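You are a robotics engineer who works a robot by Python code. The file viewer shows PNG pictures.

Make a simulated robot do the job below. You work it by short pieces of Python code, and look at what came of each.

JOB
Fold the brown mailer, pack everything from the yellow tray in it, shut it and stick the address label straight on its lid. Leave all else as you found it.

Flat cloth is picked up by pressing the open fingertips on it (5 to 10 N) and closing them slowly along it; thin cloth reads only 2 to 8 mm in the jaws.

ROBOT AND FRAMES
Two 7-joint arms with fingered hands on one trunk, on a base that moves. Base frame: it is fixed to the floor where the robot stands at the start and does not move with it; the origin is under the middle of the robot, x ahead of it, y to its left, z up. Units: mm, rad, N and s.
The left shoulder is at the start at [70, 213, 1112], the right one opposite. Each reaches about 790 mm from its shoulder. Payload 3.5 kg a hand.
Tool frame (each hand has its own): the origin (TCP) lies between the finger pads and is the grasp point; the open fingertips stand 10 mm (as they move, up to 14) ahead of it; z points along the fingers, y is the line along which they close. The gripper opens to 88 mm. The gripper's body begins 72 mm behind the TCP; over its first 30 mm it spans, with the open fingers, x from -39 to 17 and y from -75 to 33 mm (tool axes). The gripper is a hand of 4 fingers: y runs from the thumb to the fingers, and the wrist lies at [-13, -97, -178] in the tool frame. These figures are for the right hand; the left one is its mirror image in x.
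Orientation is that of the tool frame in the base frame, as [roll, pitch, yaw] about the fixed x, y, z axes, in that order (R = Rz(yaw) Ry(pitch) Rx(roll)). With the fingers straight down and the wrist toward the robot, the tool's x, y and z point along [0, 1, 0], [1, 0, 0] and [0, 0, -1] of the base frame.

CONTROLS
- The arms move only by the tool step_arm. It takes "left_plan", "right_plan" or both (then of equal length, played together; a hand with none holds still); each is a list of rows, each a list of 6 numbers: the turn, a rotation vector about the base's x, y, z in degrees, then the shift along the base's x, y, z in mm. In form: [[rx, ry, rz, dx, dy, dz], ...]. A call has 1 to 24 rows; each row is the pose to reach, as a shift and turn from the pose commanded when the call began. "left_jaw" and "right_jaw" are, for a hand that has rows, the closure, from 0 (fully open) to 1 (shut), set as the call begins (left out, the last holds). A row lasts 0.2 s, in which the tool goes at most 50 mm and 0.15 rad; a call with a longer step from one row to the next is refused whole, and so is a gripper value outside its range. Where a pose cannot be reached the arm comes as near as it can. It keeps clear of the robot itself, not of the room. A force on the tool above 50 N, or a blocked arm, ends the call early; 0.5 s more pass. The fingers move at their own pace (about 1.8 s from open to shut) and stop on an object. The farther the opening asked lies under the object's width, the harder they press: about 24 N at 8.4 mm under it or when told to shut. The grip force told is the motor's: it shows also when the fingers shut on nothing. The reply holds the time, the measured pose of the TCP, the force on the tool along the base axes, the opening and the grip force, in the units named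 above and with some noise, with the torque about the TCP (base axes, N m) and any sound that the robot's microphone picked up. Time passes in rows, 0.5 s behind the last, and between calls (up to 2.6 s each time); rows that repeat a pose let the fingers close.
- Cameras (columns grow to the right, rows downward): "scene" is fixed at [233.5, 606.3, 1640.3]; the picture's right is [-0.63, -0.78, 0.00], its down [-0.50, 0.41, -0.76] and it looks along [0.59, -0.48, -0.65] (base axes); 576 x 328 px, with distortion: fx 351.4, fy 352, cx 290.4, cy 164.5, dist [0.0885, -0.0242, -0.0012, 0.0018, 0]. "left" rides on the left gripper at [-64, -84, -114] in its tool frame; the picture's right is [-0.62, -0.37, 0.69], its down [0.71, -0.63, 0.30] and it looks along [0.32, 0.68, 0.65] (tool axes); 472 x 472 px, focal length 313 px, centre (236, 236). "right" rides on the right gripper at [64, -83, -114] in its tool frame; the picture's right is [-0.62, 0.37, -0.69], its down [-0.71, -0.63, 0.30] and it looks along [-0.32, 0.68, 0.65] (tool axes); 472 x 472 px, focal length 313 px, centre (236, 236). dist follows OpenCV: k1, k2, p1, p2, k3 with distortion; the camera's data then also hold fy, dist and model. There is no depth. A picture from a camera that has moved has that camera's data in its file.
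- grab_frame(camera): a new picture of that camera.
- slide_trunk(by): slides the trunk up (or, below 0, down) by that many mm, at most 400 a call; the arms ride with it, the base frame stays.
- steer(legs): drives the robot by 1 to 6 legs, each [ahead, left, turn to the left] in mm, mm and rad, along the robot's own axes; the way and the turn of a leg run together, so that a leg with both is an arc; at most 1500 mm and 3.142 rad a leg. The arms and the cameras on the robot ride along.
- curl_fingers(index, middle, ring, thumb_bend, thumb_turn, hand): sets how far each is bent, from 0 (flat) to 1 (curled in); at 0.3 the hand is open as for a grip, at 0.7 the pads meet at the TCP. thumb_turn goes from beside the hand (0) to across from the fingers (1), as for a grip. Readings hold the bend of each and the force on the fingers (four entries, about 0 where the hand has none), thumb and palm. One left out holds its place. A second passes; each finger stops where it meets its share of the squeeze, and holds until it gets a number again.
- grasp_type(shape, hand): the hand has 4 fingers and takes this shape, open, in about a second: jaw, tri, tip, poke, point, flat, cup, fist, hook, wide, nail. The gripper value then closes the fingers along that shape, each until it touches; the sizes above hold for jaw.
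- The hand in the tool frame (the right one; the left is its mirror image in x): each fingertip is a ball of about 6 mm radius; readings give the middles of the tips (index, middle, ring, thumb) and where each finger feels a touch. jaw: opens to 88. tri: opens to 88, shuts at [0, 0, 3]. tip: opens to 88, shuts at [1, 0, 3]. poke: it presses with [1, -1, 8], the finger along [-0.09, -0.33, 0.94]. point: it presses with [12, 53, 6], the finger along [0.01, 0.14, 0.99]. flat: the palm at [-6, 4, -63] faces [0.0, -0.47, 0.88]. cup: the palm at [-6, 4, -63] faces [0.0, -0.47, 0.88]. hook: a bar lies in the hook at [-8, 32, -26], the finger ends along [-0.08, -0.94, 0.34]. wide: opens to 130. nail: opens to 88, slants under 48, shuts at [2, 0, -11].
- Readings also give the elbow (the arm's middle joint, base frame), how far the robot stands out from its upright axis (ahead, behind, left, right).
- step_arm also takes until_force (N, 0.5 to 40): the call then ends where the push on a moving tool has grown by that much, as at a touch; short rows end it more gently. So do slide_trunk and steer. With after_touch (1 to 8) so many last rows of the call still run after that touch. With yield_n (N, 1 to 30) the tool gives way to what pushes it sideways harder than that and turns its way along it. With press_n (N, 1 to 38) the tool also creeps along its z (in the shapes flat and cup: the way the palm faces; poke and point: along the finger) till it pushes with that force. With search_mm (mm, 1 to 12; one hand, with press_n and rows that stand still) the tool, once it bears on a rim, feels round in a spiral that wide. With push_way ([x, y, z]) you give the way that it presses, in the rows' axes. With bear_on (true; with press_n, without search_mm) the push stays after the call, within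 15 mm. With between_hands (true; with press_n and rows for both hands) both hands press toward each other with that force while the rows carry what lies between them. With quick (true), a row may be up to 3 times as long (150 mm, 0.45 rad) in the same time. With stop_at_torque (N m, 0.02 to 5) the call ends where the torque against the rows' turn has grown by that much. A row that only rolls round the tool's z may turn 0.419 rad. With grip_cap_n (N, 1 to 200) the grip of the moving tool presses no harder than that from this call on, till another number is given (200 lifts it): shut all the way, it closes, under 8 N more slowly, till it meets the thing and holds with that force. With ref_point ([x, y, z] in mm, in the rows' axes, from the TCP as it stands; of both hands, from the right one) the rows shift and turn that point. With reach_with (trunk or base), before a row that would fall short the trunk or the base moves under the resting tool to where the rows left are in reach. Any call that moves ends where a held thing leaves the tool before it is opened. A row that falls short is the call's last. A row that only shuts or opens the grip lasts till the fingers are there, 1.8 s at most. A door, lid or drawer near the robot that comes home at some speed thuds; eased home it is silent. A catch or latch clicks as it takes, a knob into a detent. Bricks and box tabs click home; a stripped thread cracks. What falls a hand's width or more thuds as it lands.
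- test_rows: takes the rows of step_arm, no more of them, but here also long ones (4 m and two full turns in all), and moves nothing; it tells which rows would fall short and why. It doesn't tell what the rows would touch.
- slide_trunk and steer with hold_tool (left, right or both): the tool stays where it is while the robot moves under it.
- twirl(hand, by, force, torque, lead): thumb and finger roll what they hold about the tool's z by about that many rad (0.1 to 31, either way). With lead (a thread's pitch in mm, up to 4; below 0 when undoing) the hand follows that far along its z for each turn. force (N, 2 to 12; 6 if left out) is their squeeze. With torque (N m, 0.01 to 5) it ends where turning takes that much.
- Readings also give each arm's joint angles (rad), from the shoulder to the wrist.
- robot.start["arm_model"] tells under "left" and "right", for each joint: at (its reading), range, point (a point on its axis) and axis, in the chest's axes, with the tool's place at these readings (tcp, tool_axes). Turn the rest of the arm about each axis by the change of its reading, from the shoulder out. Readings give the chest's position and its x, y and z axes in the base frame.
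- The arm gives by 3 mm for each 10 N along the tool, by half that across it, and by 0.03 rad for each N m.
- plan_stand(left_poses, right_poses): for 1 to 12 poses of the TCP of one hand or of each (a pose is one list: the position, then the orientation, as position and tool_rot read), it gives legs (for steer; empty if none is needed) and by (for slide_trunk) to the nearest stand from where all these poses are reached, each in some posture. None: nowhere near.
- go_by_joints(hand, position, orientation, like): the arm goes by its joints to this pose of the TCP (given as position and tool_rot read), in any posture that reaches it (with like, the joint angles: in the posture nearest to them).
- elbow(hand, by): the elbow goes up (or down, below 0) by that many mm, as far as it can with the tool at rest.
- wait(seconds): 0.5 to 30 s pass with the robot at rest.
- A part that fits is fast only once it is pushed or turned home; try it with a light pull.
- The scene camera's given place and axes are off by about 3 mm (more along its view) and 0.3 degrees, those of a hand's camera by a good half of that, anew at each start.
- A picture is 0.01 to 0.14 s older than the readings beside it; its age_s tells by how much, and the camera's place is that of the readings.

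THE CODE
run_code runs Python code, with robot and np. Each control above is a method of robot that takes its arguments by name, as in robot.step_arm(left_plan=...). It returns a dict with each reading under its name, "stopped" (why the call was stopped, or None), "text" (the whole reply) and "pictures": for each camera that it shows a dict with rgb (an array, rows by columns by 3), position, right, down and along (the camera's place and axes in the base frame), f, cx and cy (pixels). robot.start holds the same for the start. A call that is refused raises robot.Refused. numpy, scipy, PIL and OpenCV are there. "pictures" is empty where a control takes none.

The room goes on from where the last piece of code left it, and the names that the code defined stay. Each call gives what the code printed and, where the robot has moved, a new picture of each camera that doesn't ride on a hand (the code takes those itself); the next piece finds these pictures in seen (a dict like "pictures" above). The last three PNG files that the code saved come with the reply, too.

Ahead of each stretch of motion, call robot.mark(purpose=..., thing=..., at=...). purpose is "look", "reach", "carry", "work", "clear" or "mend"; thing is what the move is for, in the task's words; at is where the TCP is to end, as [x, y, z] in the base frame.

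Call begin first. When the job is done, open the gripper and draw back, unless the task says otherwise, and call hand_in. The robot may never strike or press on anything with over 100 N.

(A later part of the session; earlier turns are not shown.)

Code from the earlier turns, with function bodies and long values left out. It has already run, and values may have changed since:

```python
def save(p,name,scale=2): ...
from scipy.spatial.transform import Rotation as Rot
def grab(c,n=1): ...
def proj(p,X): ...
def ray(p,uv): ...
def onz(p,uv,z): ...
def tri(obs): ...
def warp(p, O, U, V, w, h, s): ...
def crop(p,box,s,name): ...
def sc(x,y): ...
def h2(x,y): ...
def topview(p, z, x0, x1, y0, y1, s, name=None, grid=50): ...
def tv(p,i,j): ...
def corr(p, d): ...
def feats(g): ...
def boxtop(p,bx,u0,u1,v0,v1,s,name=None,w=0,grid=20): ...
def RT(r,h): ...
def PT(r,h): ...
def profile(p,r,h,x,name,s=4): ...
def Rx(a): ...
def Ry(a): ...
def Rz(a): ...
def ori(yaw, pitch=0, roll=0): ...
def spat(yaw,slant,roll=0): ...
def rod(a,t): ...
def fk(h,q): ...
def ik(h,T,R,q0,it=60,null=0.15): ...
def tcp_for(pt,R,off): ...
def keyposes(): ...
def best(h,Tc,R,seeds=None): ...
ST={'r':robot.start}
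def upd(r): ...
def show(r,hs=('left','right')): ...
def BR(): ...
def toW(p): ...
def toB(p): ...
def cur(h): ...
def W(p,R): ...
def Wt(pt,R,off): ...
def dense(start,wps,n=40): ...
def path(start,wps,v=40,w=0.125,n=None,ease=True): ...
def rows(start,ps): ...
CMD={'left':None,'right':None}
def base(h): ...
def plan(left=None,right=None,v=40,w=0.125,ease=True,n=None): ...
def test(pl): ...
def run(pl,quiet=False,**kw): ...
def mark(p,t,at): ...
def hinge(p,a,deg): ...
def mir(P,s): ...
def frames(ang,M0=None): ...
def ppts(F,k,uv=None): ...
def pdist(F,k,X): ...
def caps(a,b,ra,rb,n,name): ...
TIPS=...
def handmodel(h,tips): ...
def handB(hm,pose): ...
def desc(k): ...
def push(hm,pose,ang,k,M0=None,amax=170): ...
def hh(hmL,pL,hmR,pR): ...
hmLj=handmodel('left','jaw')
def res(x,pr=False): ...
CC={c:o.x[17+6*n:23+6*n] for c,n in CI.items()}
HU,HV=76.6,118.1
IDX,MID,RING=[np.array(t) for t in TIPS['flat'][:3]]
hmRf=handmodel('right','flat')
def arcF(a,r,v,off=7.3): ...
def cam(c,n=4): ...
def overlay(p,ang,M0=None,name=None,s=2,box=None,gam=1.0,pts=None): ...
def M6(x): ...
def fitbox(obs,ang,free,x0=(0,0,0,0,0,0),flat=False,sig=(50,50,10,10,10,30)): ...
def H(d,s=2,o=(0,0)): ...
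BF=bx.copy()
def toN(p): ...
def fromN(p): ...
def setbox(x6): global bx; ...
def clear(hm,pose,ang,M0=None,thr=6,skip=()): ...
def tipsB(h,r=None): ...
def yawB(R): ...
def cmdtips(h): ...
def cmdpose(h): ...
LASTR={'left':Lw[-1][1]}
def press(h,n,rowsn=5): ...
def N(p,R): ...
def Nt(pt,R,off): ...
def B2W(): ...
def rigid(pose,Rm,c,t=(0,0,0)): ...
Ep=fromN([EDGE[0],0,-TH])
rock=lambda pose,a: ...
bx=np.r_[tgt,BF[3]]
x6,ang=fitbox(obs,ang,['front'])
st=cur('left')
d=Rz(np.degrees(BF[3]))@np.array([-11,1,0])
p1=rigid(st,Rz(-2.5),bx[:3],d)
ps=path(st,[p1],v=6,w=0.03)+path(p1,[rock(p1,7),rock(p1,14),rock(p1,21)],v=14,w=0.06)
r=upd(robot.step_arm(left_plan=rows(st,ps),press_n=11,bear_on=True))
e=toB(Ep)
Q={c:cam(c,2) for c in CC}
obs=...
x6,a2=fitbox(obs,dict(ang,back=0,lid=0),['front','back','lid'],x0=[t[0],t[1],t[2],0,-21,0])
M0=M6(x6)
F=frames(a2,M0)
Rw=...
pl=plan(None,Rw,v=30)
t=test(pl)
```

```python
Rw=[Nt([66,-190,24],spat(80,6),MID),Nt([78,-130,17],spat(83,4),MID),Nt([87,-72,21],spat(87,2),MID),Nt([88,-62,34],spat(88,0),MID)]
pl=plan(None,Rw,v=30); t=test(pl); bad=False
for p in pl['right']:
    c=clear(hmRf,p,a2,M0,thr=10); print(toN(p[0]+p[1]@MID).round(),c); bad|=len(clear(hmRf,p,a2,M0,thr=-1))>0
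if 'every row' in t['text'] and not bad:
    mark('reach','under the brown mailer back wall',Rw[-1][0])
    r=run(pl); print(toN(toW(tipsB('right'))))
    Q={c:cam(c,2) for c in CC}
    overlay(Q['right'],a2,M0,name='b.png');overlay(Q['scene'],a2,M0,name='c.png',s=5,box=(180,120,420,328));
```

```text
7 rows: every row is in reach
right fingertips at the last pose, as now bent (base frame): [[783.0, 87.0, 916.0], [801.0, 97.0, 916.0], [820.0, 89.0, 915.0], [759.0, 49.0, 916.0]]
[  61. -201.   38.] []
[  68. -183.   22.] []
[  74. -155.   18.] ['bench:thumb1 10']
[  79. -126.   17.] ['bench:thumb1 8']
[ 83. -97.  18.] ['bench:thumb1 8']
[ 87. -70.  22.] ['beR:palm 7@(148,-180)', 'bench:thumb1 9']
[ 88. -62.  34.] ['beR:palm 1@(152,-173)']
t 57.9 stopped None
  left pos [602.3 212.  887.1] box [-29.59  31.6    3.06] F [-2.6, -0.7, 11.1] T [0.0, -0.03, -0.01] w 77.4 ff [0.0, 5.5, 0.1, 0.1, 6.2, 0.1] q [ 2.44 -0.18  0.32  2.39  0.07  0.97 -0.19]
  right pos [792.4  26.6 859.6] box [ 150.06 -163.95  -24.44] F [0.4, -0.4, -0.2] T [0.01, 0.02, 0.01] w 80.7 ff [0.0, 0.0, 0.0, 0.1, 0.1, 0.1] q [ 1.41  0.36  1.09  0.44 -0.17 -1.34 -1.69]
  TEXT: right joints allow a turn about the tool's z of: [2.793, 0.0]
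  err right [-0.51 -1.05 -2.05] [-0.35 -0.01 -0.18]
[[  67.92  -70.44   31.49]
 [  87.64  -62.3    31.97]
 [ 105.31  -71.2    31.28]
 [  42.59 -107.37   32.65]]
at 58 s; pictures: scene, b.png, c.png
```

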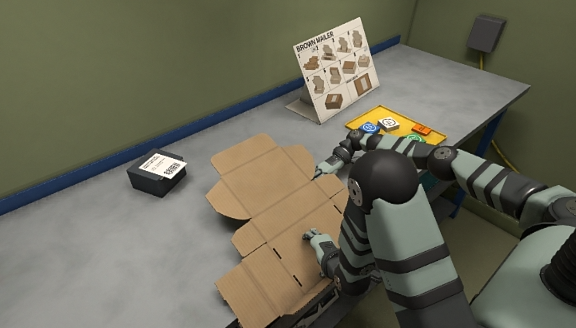

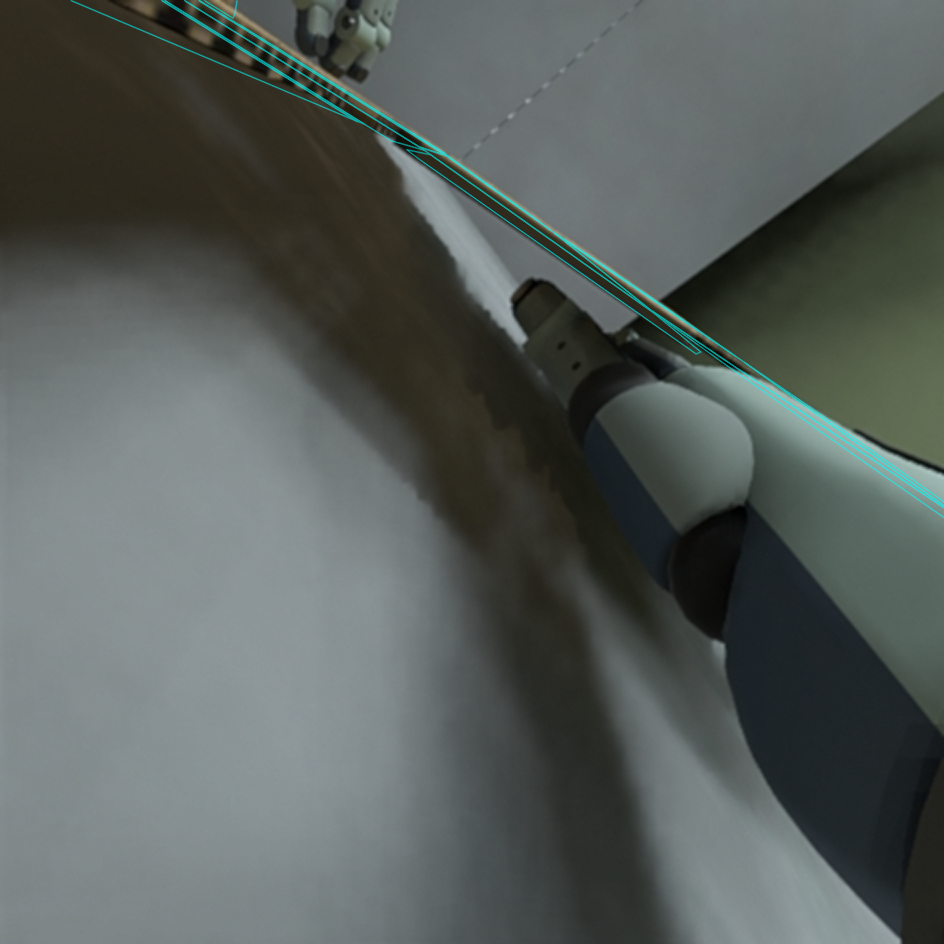

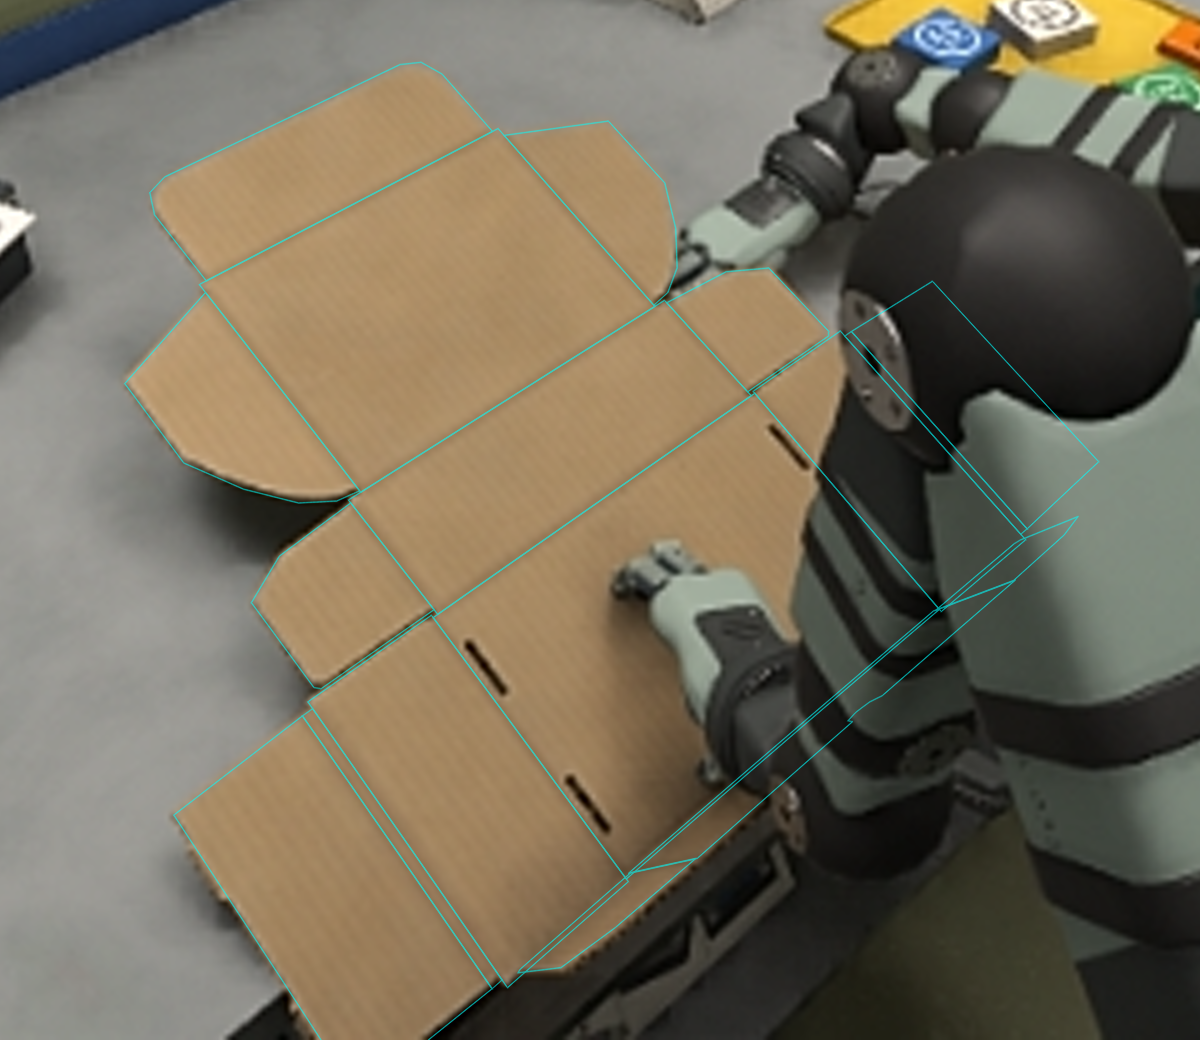

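```python
Mt=M0.copy()
def tilt(a):
    e=toB(Ep); M=np.eye(4); M[:3,:3]=Ry(a); M[:3,3]=e-Ry(a)@e; return M
Mflat=tilt(22.07)@Mt; print(Mflat.round(2))
THB=np.array(TIPS['flat'][3])
def arcB(a,r,v,off=7.3):
    a=np.radians(a); return [HU-4+r*np.cos(a)+off*np.sin(a),v,-1.3+r*np.sin(a)-off*np.cos(a)]
CMD['left']=cmdpose('left'); st=CMD['left']; print(st[0]-cur('left')[0])
def down(p,d): return p[0]+p[1][:,2]*d,p[1]
Lw=[down(rock(st,-8),3),down(rock(st,-16),6),down(rock(st,-23),7)]
Rw=[Nt([89,-50,50],spat(88,-4),MID),Nt([87,-38,68],spat(88,-7),MID),Nt([82,-30,84],spat(88,-8),MID)]
pl=plan(Lw,Rw,v=12,w=0.06); t=test(pl); a3=dict(a2,back=-3,lid=0)
for pL,p in zip(pl['left'],pl['right']):
    al=Rot.from_matrix(pL[1]@st[1].T).magnitude()*57.3; M=tilt(min(al,22))@Mt
    a3,who=push(hmRf,p,a3,'back',M); print(round(al),a3['back'],who,clear(hmRf,p,a3,M,thr=5))
hmL=handmodel('left',ST['r']['left_fingertips']); hL=rock(cur('left'),-22)
Rw2=[Wt(arcB(a,r_,v),spat(90,sl),THB) for a,r_,v,sl in ((75,98,-98,-6),(90,102,-92,-3),(104,104,-88,0),(115,104,-86,3))]
ps=path(Rw[-1],Rw2,v=18)
for p in ps:
    a3,who=push(hmRf,p,a3,'back',Mflat); print(a3['back'],who,clear(hmRf,p,a3,Mflat,thr=4),clear(hmL,hL,a3,Mflat,thr=12,skip=('base','bench','front')))
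test({'right':pl['right']+ps});
```

```text
[[ 1.    0.   -0.   -2.51]
 [-0.    1.   -0.01  0.13]
 [ 0.    0.01  1.   -2.57]
 [ 0.    0.    0.    1.  ]]
[ 0.23  0.14 -3.86]
8 rows: every row is in reach
left fingertips at the last pose, as now bent (base frame): [[646.0, 187.0, 877.0], [653.0, 199.0, 876.0], [658.0, 212.0, 879.0], [562.0, 229.0, 879.0]]
right fingertips at the last pose, as now bent (base frame): [[775.0, 119.0, 964.0], [794.0, 128.0, 966.0], [812.0, 121.0, 964.0], [752.0, 81.0, 960.0]]
2 2 beR:palm@(153,-171) ['beR:palm 0@(153,-171)']
5 14 beR:thumb@(128,-129) ['beR:thumb 0@(128,-129)']
8 28 beR:thumb@(133,-124) ['beR:thumb 1@(132,-124)']
12 40 beR:thumb@(138,-119) ['back:thumb 2@(138,-119)', 'beR:thumb 1@(138,-119)']
15 51 back:thumb@(146,-114) ['back:thumb 1@(146,-114)', 'beR:thumb 1@(146,-114)']
18 60 dustR:thumb@(155,-110) ['back:thumb 1@(155,-110)', 'lid:thumb 1@(155,-110)', 'beR:thumb 3@(154,-115)', 'dustR:thumb 1@(155,-110)']
22 68 dustR:thumb@(164,-106) ['lid:thumb 0@(164,-106)', 'dustR:thumb 0@(164,-106)']
23 71 lid:thumb@(167,-104) ['lid:thumb 2@(167,-104)', 'dustR:thumb 2@(167,-104)']
74 lid:thumb@(174,-100) ['lid:thumb 1@(174,-100)', 'dustR:thumb 3@(173,-105)'] []
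82 lid:thumb@(180,-94) ['lid:thumb 0@(180,-94)', 'dustR:thumb 3@(179,-105)'] []
92 lid:thumb@(182,-91) ['lid:thumb 1@(182,-91)'] []
101 lid:thumb@(183,-88) ['lid:thumb 0@(183,-88)', 'dustR:thumb 4@(181,-104)'] []
111 lid:thumb@(184,-86) ['lid:thumb 1@(184,-86)'] []
115 lid:thumb@(184,-85) ['lid:thumb 0@(184,-85)'] []
14 rows: every row is in reach
right fingertips at the last pose, as now bent (base frame): [[696.0, 135.0, 975.0], [715.0, 145.0, 975.0], [733.0, 138.0, 974.0], [675.0, 96.0, 977.0]]
at 61 s; pictures: scene
```

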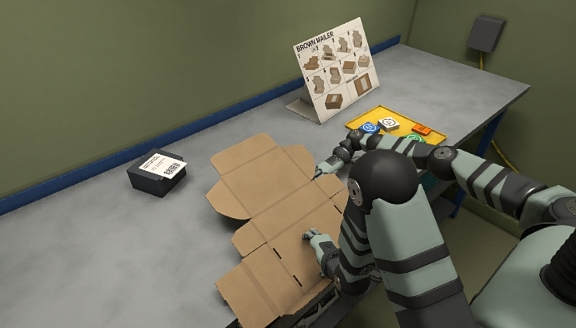

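```python
Lw=[down(rock(st,-8),3),down(rock(st,-16),5),down(rock(st,-23),6)]
Rw=[Nt([89,-42,46],spat(88,-4),MID),Nt([88,-26,64],spat(88,-7),MID),Nt([83,-20,84],spat(88,-8),MID)]
pl=plan(Lw,Rw,v=12,w=0.06); t=test(pl); a3=dict(a2,back=-3,lid=0); bad=False
for pL,p in zip(pl['left'],pl['right']):
    al=Rot.from_matrix(pL[1]@st[1].T).magnitude()*57.3; M=tilt(min(al,22))@Mt
    a3,who=push(hmRf,p,a3,'back',M); c=clear(hmRf,p,a3,M,thr=5); print(round(al),a3['back'],who,c); bad|=any('cam' in x for x in c)
if 'every row' in t['text'] and not bad:
    mark('work','fold the brown mailer back wall up',Rw[-1][0])
    r=run(pl); LASTR['left']=Lw[-1][1]
    press('left',25,3)
    Q={c:cam(c,2) for c in CC}; Mf=M6([-3,0,0,0,0,0])
    overlay(Q['left'],a3,Mf,name='a.png');overlay(Q['right'],a3,Mf,name='b.png');overlay(Q['scene'],a3,Mf,name='c.png',s=5,box=(180,120,420,328));
```

```text
8 rows: every row is in reach
left fingertips at the last pose, as now bent (base frame): [[646.0, 187.0, 878.0], [653.0, 199.0, 877.0], [659.0, 212.0, 879.0], [562.0, 229.0, 880.0]]
right fingertips at the last pose, as now bent (base frame): [[775.0, 129.0, 964.0], [794.0, 138.0, 966.0], [812.0, 131.0, 964.0], [752.0, 91.0, 960.0]]
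2 2 beR:palm@(152,-169) ['beR:palm 1@(152,-169)']
5 12 beR:palm@(153,-161) ['beR:palm 1@(153,-161)']
8 24 beR:thumb@(130,-117) ['back:thumb 1@(130,-117)', 'beR:thumb 1@(130,-117)']
12 36 back:thumb@(135,-109) ['back:thumb 1@(135,-109)', 'beR:thumb 2@(135,-115)']
15 47 back:thumb@(143,-103) ['back:thumb 0@(142,-103)', 'beR:thumb 3@(143,-113)']
18 58 lid:thumb@(152,-98) ['back:thumb 1@(152,-98)', 'lid:thumb 1@(152,-98)', 'beR:thumb 5@(152,-114)', 'dustR:thumb 3@(152,-103)']
22 67 lid:thumb@(164,-95) ['lid:thumb 0@(164,-95)', 'dustR:thumb 3@(163,-106)']
23 70 lid:thumb@(168,-94) ['lid:thumb 1@(168,-94)', 'dustR:thumb 4@(167,-105)']
t 65.2 stopped None
  left pos [606.9 212.4 890.8] box [-24.98  31.74   6.76] F [-2.2, 2.0, 21.5] T [-0.25, -0.96, 0.06] w 82.2 ff [0.0, 19.6, 0.0, 0.1, 1.3, 0.1] q [ 2.52 -0.05  0.29  2.21 -0.04  0.34 -0.26]
  right pos [786.2  78.  900.4] box [ 146.68 -112.29   16.36] F [1.6, 1.4, -1.1] T [-0.09, 0.12, -0.06] w 0.2 ff [0.1, 0.0, 0.1, 0.0, 2.8, 0.0] q [ 1.45  0.4   1.18  0.65 -0.21 -1.22 -1.61]
  TEXT: left joints allow a turn about the tool's z of: [3.142, -0.349] | right joints allow a turn about the tool's z of: [2.793, 0.0]
  err left [ 3.15  0.06 10.53] [-0.66 -2.6   0.16]
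  err right [ 0.86  0.09 -1.99] [-0.39  0.22 -0.24]
t 66.3 stopped None
  left pos [607.4 211.7 889.8] box [-24.51  31.02   5.76] F [-2.2, 3.4, 27.4] T [-0.13, -0.82, 0.0] w 82.1 ff [0.1, 21.0, 0.0, 0.0, 5.8, 0.0] q [ 2.51 -0.05  0.29  2.2  -0.05  0.34 -0.27]
  TEXT: left joints allow a turn about the tool's z of: [3.142, -0.349]
[0.3, 0.29, 0.3, 0.36, 0.98] [[16.5, 3.9, 5.5], [26.7, 14.9, 4.2], [30.5, 28.0, 7.7], [-69.4, 55.1, 3.5]]
at 67 s; pictures: scene, a.png, b.png, c.png
```

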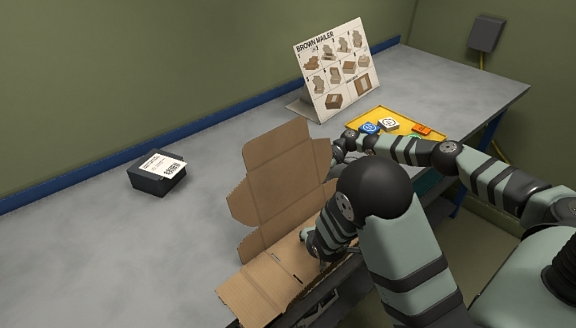

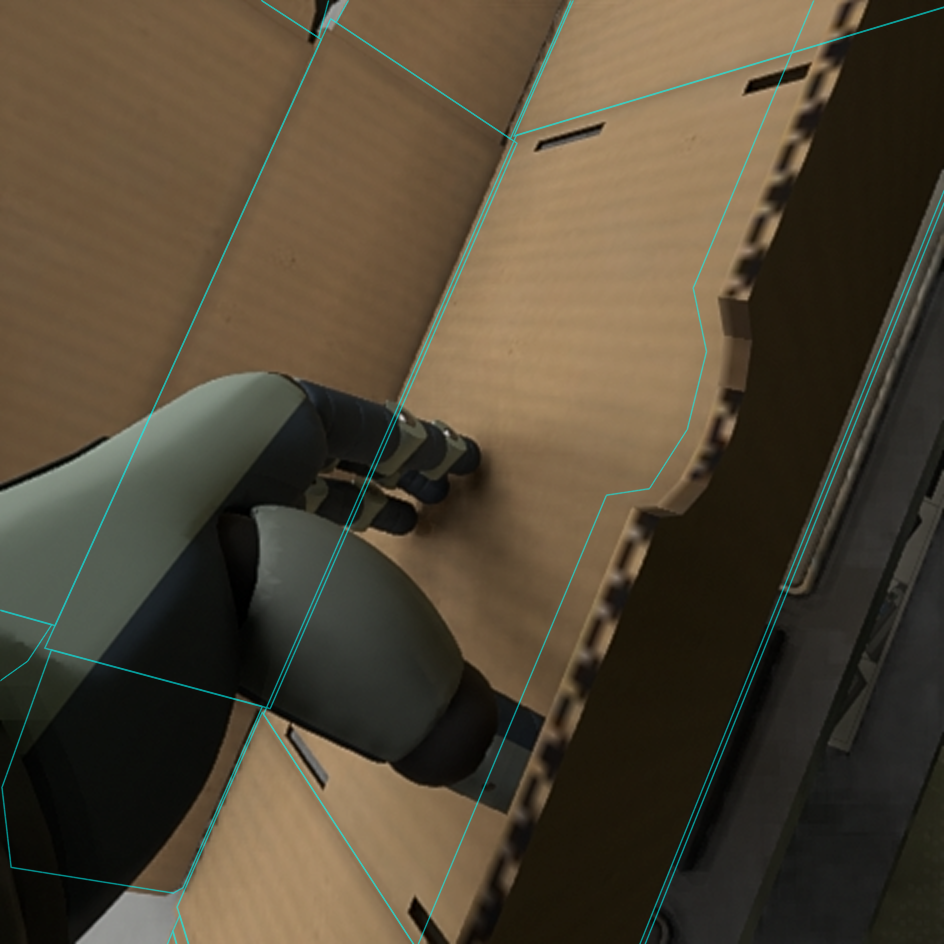

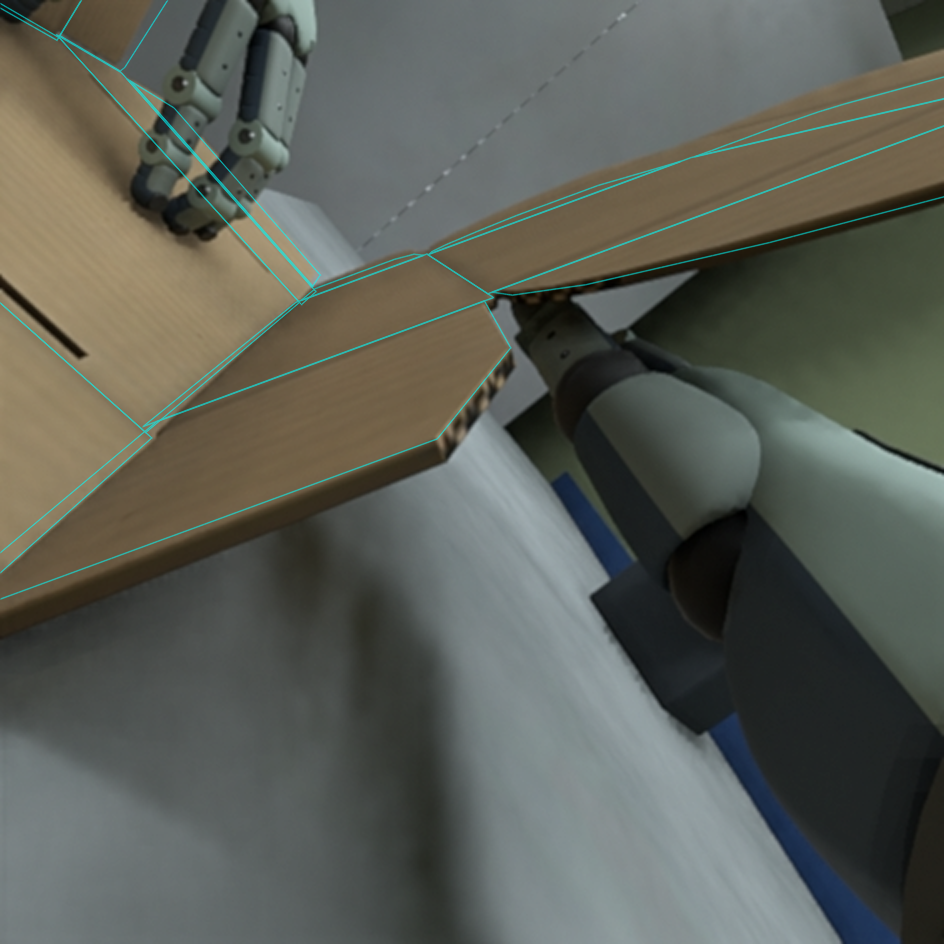

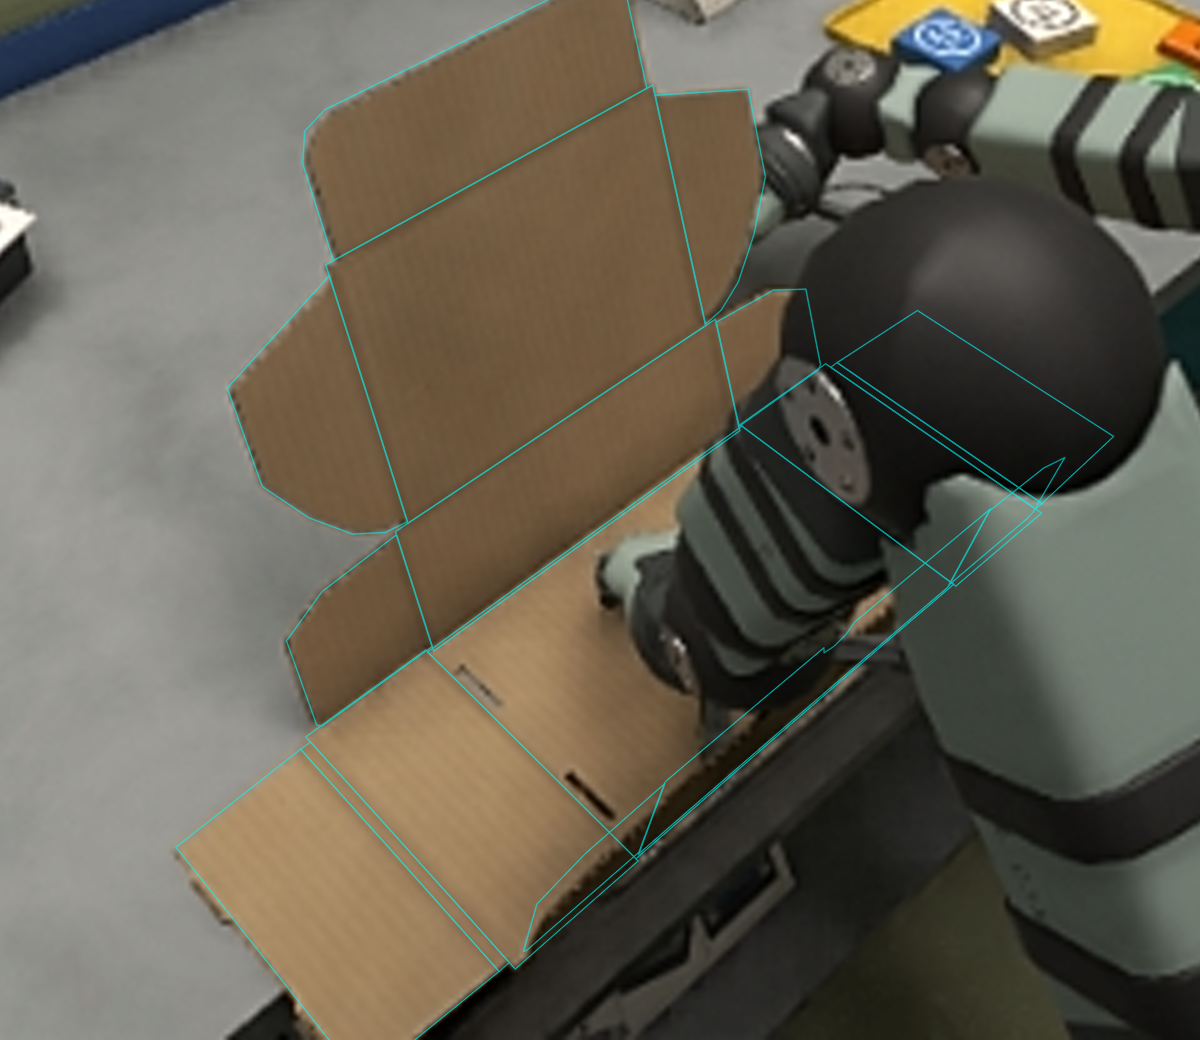

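```python
setbox([-3,0,0,0,0,0]); ang={'front':77,'back':70}
def arcB(a,r,v,off=7.3):
    a=np.radians(a); return [HU+r*np.cos(a)+off*np.sin(a),v,-1.3+r*np.sin(a)-off*np.cos(a)]
hmL=handmodel('left',ST['r']['left_fingertips']); hL=cur('left')
Rw=[Wt(arcB(a,r_,v),spat(90,sl),THB) for a,r_,v,sl in ((80,104,-88,-6),(92,118,-80,-3),(105,128,-74,0),(116,134,-72,3))]
Rb=[Wt(arcB(a,r_,v),spat(yw,sl),THB) for a,r_,v,sl,yw in ((100,138,-74,0,90),(82,138,-78,-2,88),(64,132,-84,-4,82))]
pl=plan(None,Rw,v=20); a3=dict(ang)
for p in pl['right']:
    a3,who=push(hmRf,p,a3,'back'); print(a3['back'],who,clear(hmRf,p,a3,thr=4),clear(hmL,hL,a3,thr=12,skip=('base','bench','front')))
pb=path(Rw[-1],Rb,v=28)
for p in pb: print(push(hmRf,p,dict(ang,back=55),'back'))
t=test({'right':pl['right']+pb})
if 'every row' in t['text']:
    mark('work','fold the brown mailer back wall up',Rw[-1][0])
    r=run({'right':pl['right']+pb})
    Q={c:cam(c,2) for c in CC}; ang['back']=62
    overlay(Q['left'],ang,name='a.png');overlay(Q['right'],ang,name='b.png');overlay(Q['scene'],ang,name='c.png',s=5,box=(180,100,420,328));
```

```text
blank in bench frame [-77.28  30.93   0.  ] -0.048950566409040476
74 lid:thumb@(171,-93) ['lid:thumb 1@(171,-93)'] []
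82 lid:thumb@(182,-87) ['lid:thumb 2@(182,-87)'] []
89 lid:thumb@(192,-82) ['lid:thumb 1@(191,-82)'] []
97 lid:thumb@(199,-78) ['lid:thumb 1@(199,-78)'] []
105 lid:thumb@(204,-74) ['lid:thumb 1@(204,-74)'] []
113 lid:thumb@(208,-72) ['lid:thumb 1@(208,-72)'] []
116 lid:thumb@(211,-72) ['lid:thumb 0@(211,-72)'] ['back:ring1 11@(135,32)']
({'front': 77, 'back': 55}, None)
({'front': 77, 'back': 55}, None)
({'front': 77, 'back': 55}, None)
({'front': 77, 'back': 80}, 'lid:thumb@(215,-79)')
({'front': 77, 'back': 69}, 'lid:thumb@(211,-82)')
({'front': 77, 'back': 64}, 'lid:thumb@(209,-84)')
13 rows: every row is in reach
right fingertips at the last pose, as now bent (base frame): [[804.0, 139.0, 998.0], [824.0, 146.0, 998.0], [841.0, 137.0, 997.0], [782.0, 103.0, 996.0]]
t 72.7 stopped None
  left pos [609.3 210.6 891.4] box [-19.68  29.81   7.36] F [2.7, 0.7, 24.9] T [-0.13, -0.7, 0.07] w 79.2 ff [0.0, 19.2, 0.0, 0.0, 5.7, 0.0] q [ 2.5  -0.05  0.29  2.2  -0.05  0.34 -0.26]
  right pos [810.1  78.9 935.2] box [ 173.6  -112.7    51.16] F [0.4, 0.8, -0.9] T [0.0, 0.07, 0.02] w 0.2 ff [0.1, 0.0, 0.0, 0.0, 0.6, 0.0] q [ 1.57  0.4   1.13  0.7  -0.13 -1.1  -1.56]
  TEXT: right joints allow a turn about the tool's z of: [2.618, -0.175]
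  err right [ 1.7  -4.06 -4.2 ] [-0.19  0.36 -0.16]
at 73 s; pictures: scene, a.png, b.png, c.png
```

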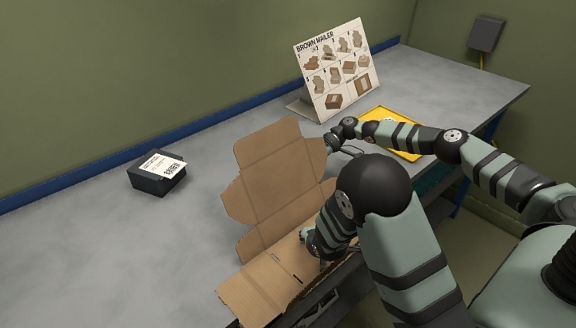

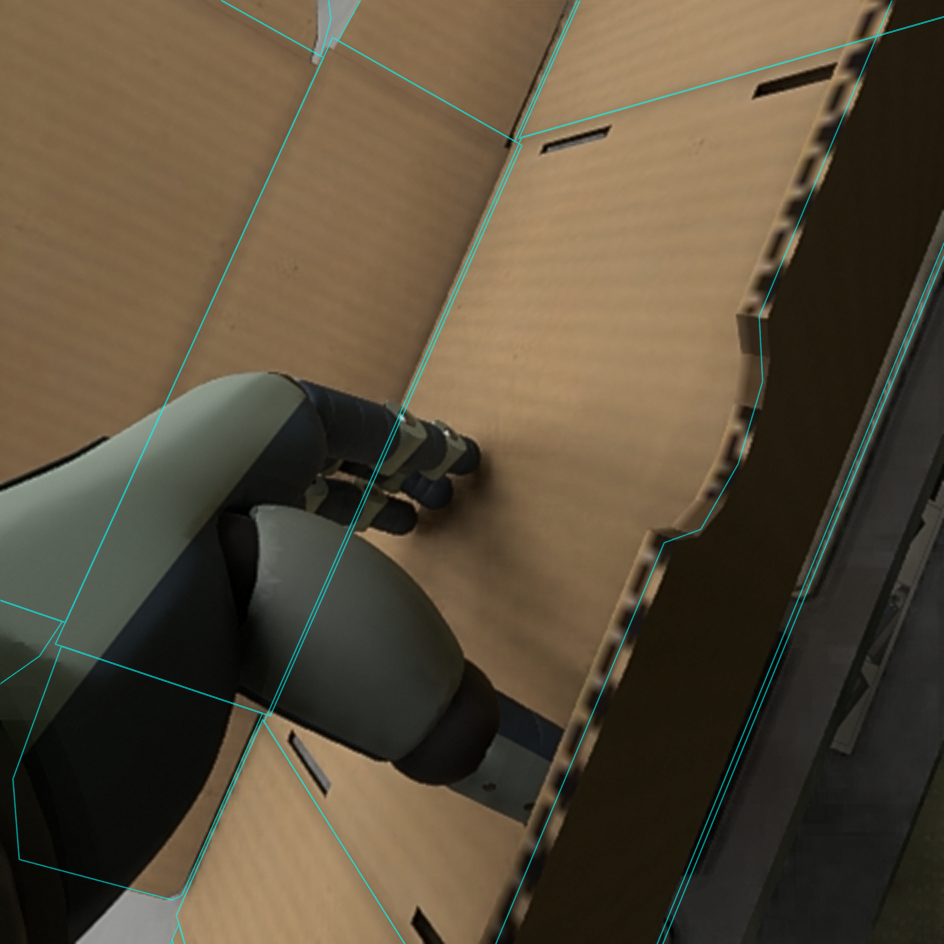

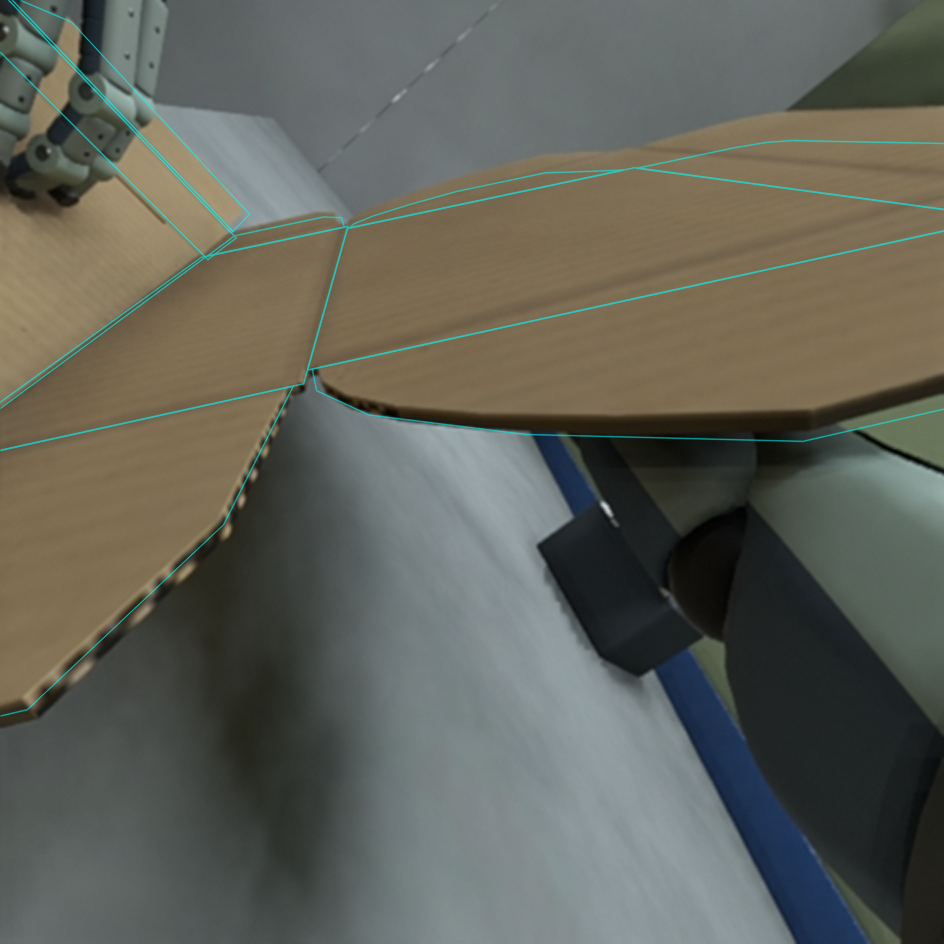

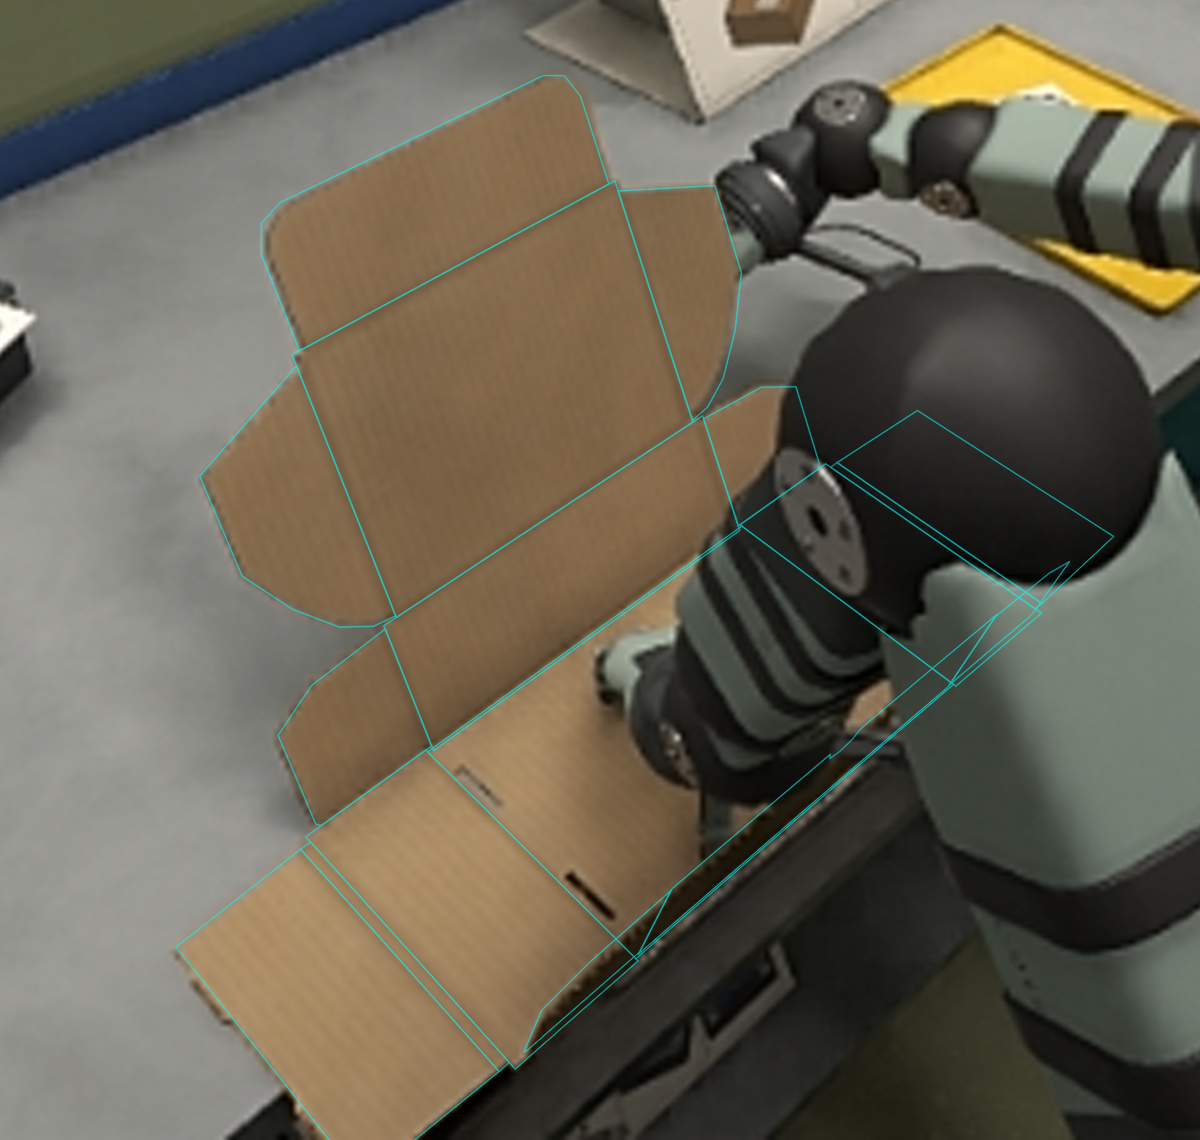

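```python
CMD['left']=cmdpose('left'); T0,R0_=CMD['left']; CMD['right']=None
holdC=W([21,234,11],ori(-25,2.5))
Lw=[(np.r_[T0[:2],BF[2]+12],R0_),W([-8,50,24],ori(-25,1)),W([15,190,26],ori(-25,2)),holdC]
Rw=[Wt(arcB(52,110,-84),spat(82,-4),THB),Wt(arcB(49,108,-84),spat(82,-4),THB)]
pl=plan(Lw,None,v=35); pr=path(base('right'),Rw,v=20); pl['right']=(pr+[pr[-1]]*20)[:len(pl['left'])]; t=test(pl)
for pL,p in zip(pl['left'],pl['right']): print(clear(hmLj,pL,dict(ang,back=55),thr=8,skip=('bench',)),clear(hmRf,p,dict(ang,back=53),thr=4))
if 'every row' in t['text']:
    mark('reach','hold the brown mailer by its left side panel',holdC[0])
    r=run(pl,left_jaw=0.1); LASTR['left']=holdC[1]
    mark('work','hold the brown mailer down',toW([21,234,7]))
    press('left',28)
    Q={c:cam(c,2) for c in CC}; ang['back']=53
    overlay(Q['left'],ang,name='a.png');overlay(Q['right'],ang,name='b.png');overlay(Q['scene'],ang,name='c.png',s=5,box=(180,100,420,328));
```

```text
8 rows: every row is in reach
left fingertips at the last pose, as now bent (base frame): [[682.0, 394.0, 895.0], [688.0, 407.0, 894.0], [693.0, 420.0, 897.0], [594.0, 435.0, 893.0]]
right fingertips at the last pose, as now bent (base frame): [[814.0, 144.0, 963.0], [833.0, 151.0, 964.0], [851.0, 142.0, 963.0], [791.0, 108.0, 962.0]]
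['base:middle 3@(24,16)', 'front:thumb 3@(-89,54)'] ['lid:thumb -7@(193,-96)', 'dustR:thumb -5@(193,-107)']
[] []
[] []
[] []
[] []
[] []
[] []
['inL:thumb 2@(-24,255)'] []
t 78.0 stopped None
  left pos [637.1 414.6 894.8] box [ 19.27 231.98  10.76] F [-0.9, 0.3, 0.4] T [0.0, 0.02, 0.01] w 78.1 ff [0.0, 0.0, 0.0, 0.1, 0.0, 0.0] q [ 2.54  0.42 -0.18  2.05 -0.29  0.06 -0.84]
  right pos [821.7  86.7 902.9] box [ 185.61 -105.55   18.86] F [0.0, 0.2, 0.2] T [0.01, 0.03, 0.0] w 0.2 ff [0.0, 0.0, 0.1, 0.0, 0.1, 0.1] q [ 1.45  0.26  1.18  0.41 -0.14 -1.22 -1.6 ]
  TEXT: left joints allow a turn about the tool's z of: [3.316, -4.712] | right joints allow a turn about the tool's z of: [2.443, 0.0]
  err left [-1.73 -2.02 -0.24] [-0.05  0.02 -0.25]
  err right [1.77 3.09 2.23] [-0.18 -0.1  -0.05]
t 79.5 stopped None
  left pos [641.  410.8 889.9] box [ 22.95 227.97   5.86] F [-0.8, 0.3, 26.8] T [0.16, 0.23, 0.0] w 80.7 ff [0.9, 9.9, 0.1, 0.0, 15.5, 0.1] q [ 2.5   0.41 -0.16  2.03 -0.29  0.08 -0.84]
  TEXT: left joints allow a turn about the tool's z of: [3.316, -4.189]
[0.36, 0.36, 0.34, 0.21, 0.98] [[60.4, 204.8, 3.8], [66.8, 217.8, 4.7], [74.2, 229.5, 7.6], [-20.7, 251.0, 1.5]]
at 80 s; pictures: scene, a.png, b.png, c.png
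```

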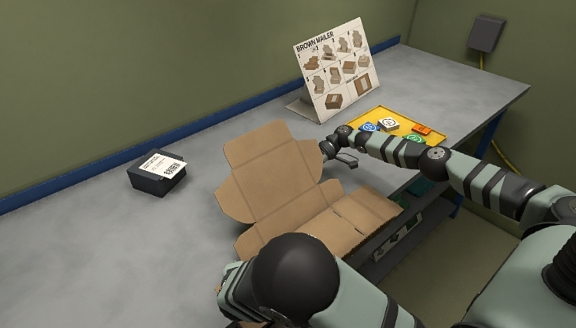

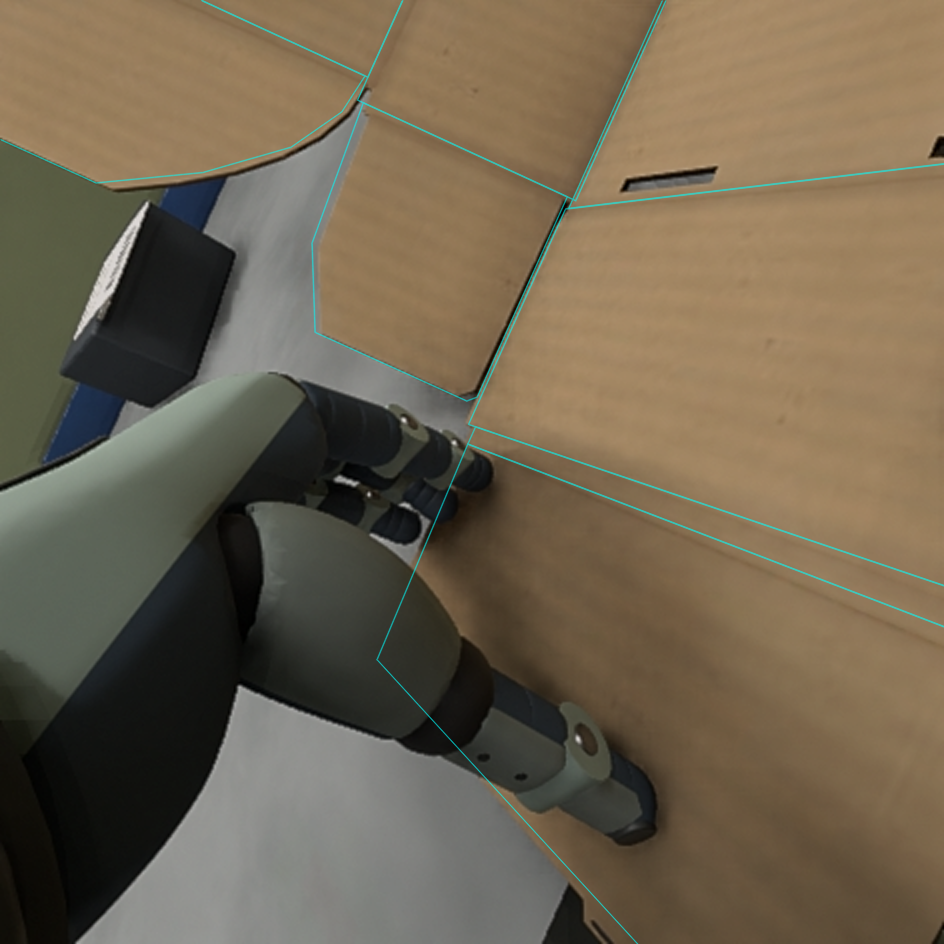

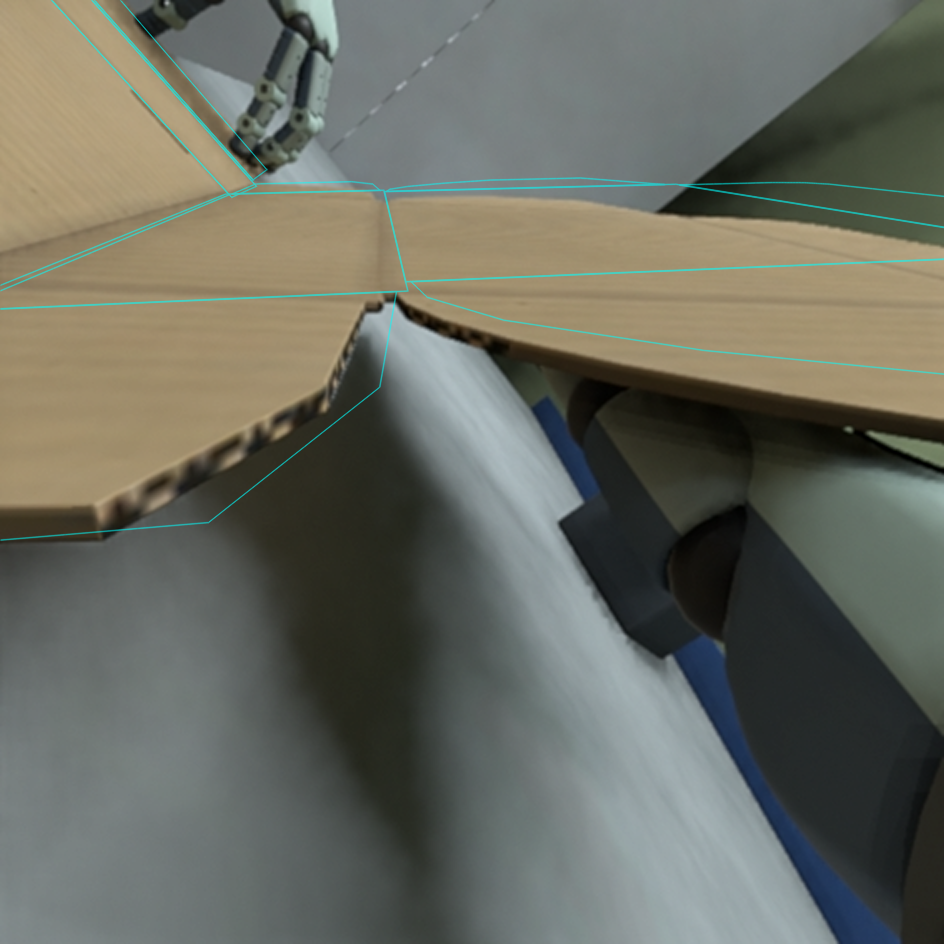

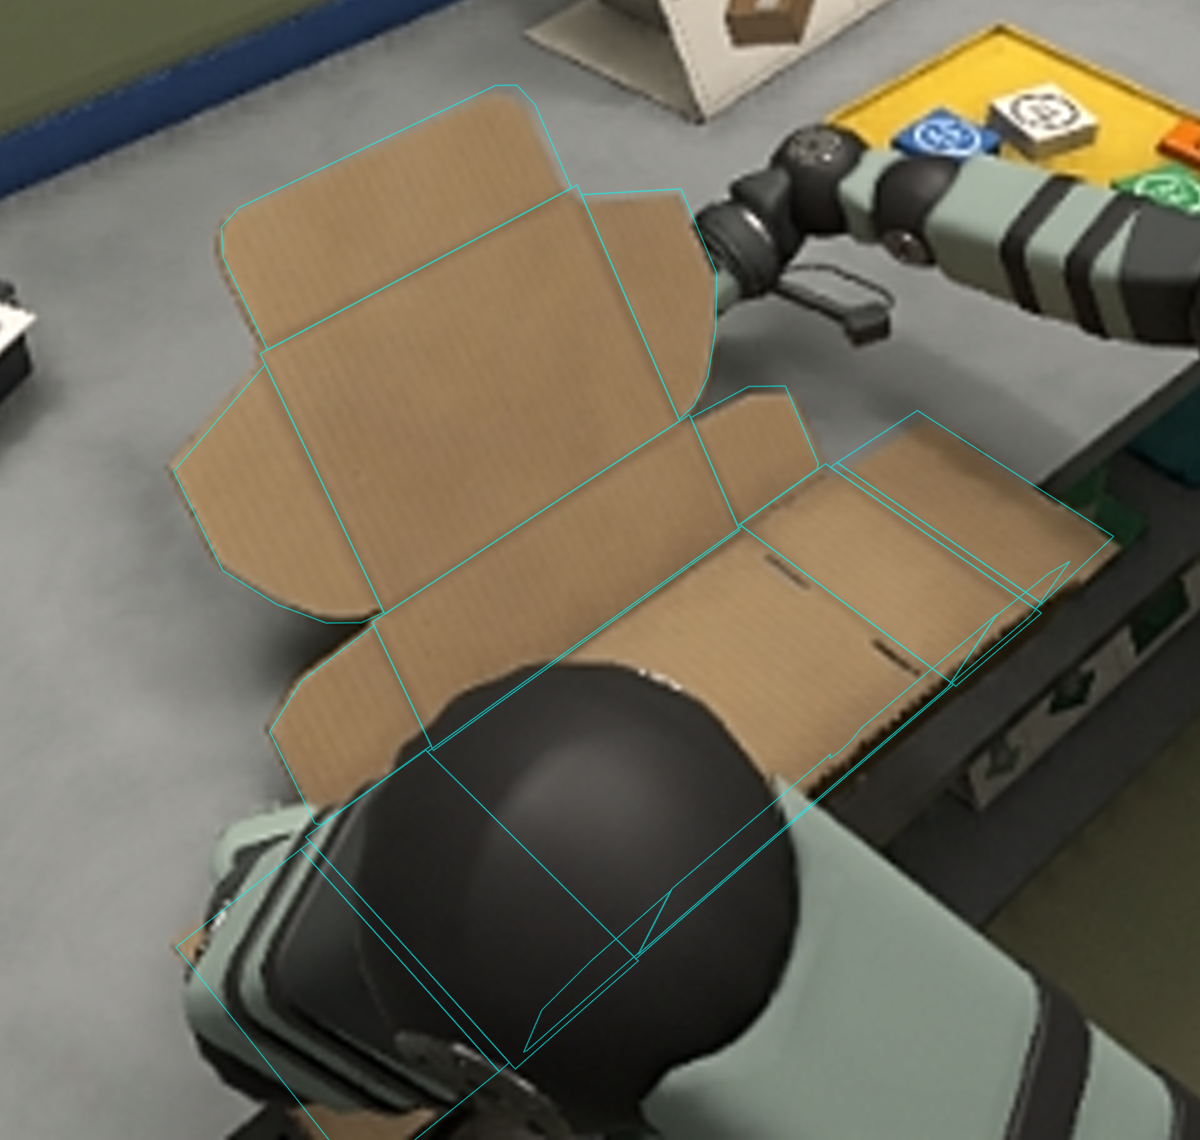

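```python
obs=[(Q['left'],H({'sL1':(669,180),'cBL':(564,200),'dL':(367,92),'be1L':(317,333),'be2L':(321,243),'dmL':(103,185)})),
(Q['scene'],H({'sR1':(788,571),'sR2':(896,657),'dL':(381,612),'dcL':(168,467),'dcR':(680,196),'be1R':(788,392),'iBR':(921,418),'iFR':(1118,546)},5,(180,100)))]
x6,ang=fitbox(obs,dict(ang,back=50),['back','lid'],flat=True); setbox(x6)
hmL=handmodel('left',ST['r']['left_fingertips']); hL=cur('left'); CMD['right']=None
Rw=[Wt(arcB(a,r_,v),spat(yw,sl),THB) for a,r_,v,sl,yw in ((66,116,-80,-4,85),(85,124,-76,-2,90),(105,122,-74,2,91),(122,113,-73,8,91),(135,104,-72,13,91),(143,98,-72,16,91))]
pl=plan(None,Rw,v=20); a3=dict(ang)
for p in pl['right']:
    a3,who=push(hmRf,p,a3,'back'); print(a3['back'],who,clear(hmRf,p,a3,thr=4),clear(hmL,hL,a3,thr=12,skip=('base','bench','inL','topL','outL')))
t=test(pl)
```

```text
resid dL [ 0.32 -2.59]
  resid be2L [-2.5   2.27]
pose [-1.75  1.67  0.    0.01 -0.   -1.06] {'front': 77, 'back': 48.4, 'lid': 6.6}
blank in bench frame [-79.04  32.6    0.  ] -1.1115900175985909
51.4 lid:thumb@(190,-80) ['lid:thumb 0@(189,-80)'] []
61.4 lid:thumb@(191,-80) ['lid:thumb 1@(191,-80)'] []
70.4 lid:thumb@(195,-79) ['lid:thumb 1@(195,-79)'] []
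78.4 lid:thumb@(200,-77) ['lid:thumb 0@(200,-77)'] []
87.4 lid:thumb@(199,-75) ['lid:thumb 0@(199,-75)'] []
96.4 lid:thumb@(198,-75) ['lid:thumb 0@(198,-75)'] []
105.4 lid:thumb@(198,-74) ['lid:thumb 0@(198,-74)'] ['beL:index1 12@(120,204)']
115.4 lid:thumb@(193,-73) ['lid:thumb 1@(192,-73)'] ['beL:index1 9@(122,204)']
125.4 lid:thumb@(186,-73) ['lid:thumb 1@(186,-73)'] ['beL:index1 8@(122,204)']
136.4 lid:thumb@(178,-72) ['lid:thumb 0@(178,-72)'] ['beL:index 9@(113,204)']
142.4 lid:thumb@(174,-72) ['lid:thumb 2@(174,-72)'] ['beL:index 10@(105,204)']
11 rows: every row is in reach
right fingertips at the last pose, as now bent (base frame): [[654.0, 148.0, 936.0], [672.0, 157.0, 934.0], [691.0, 151.0, 935.0], [632.0, 110.0, 947.0]]
at 80 s; pictures: scene
```

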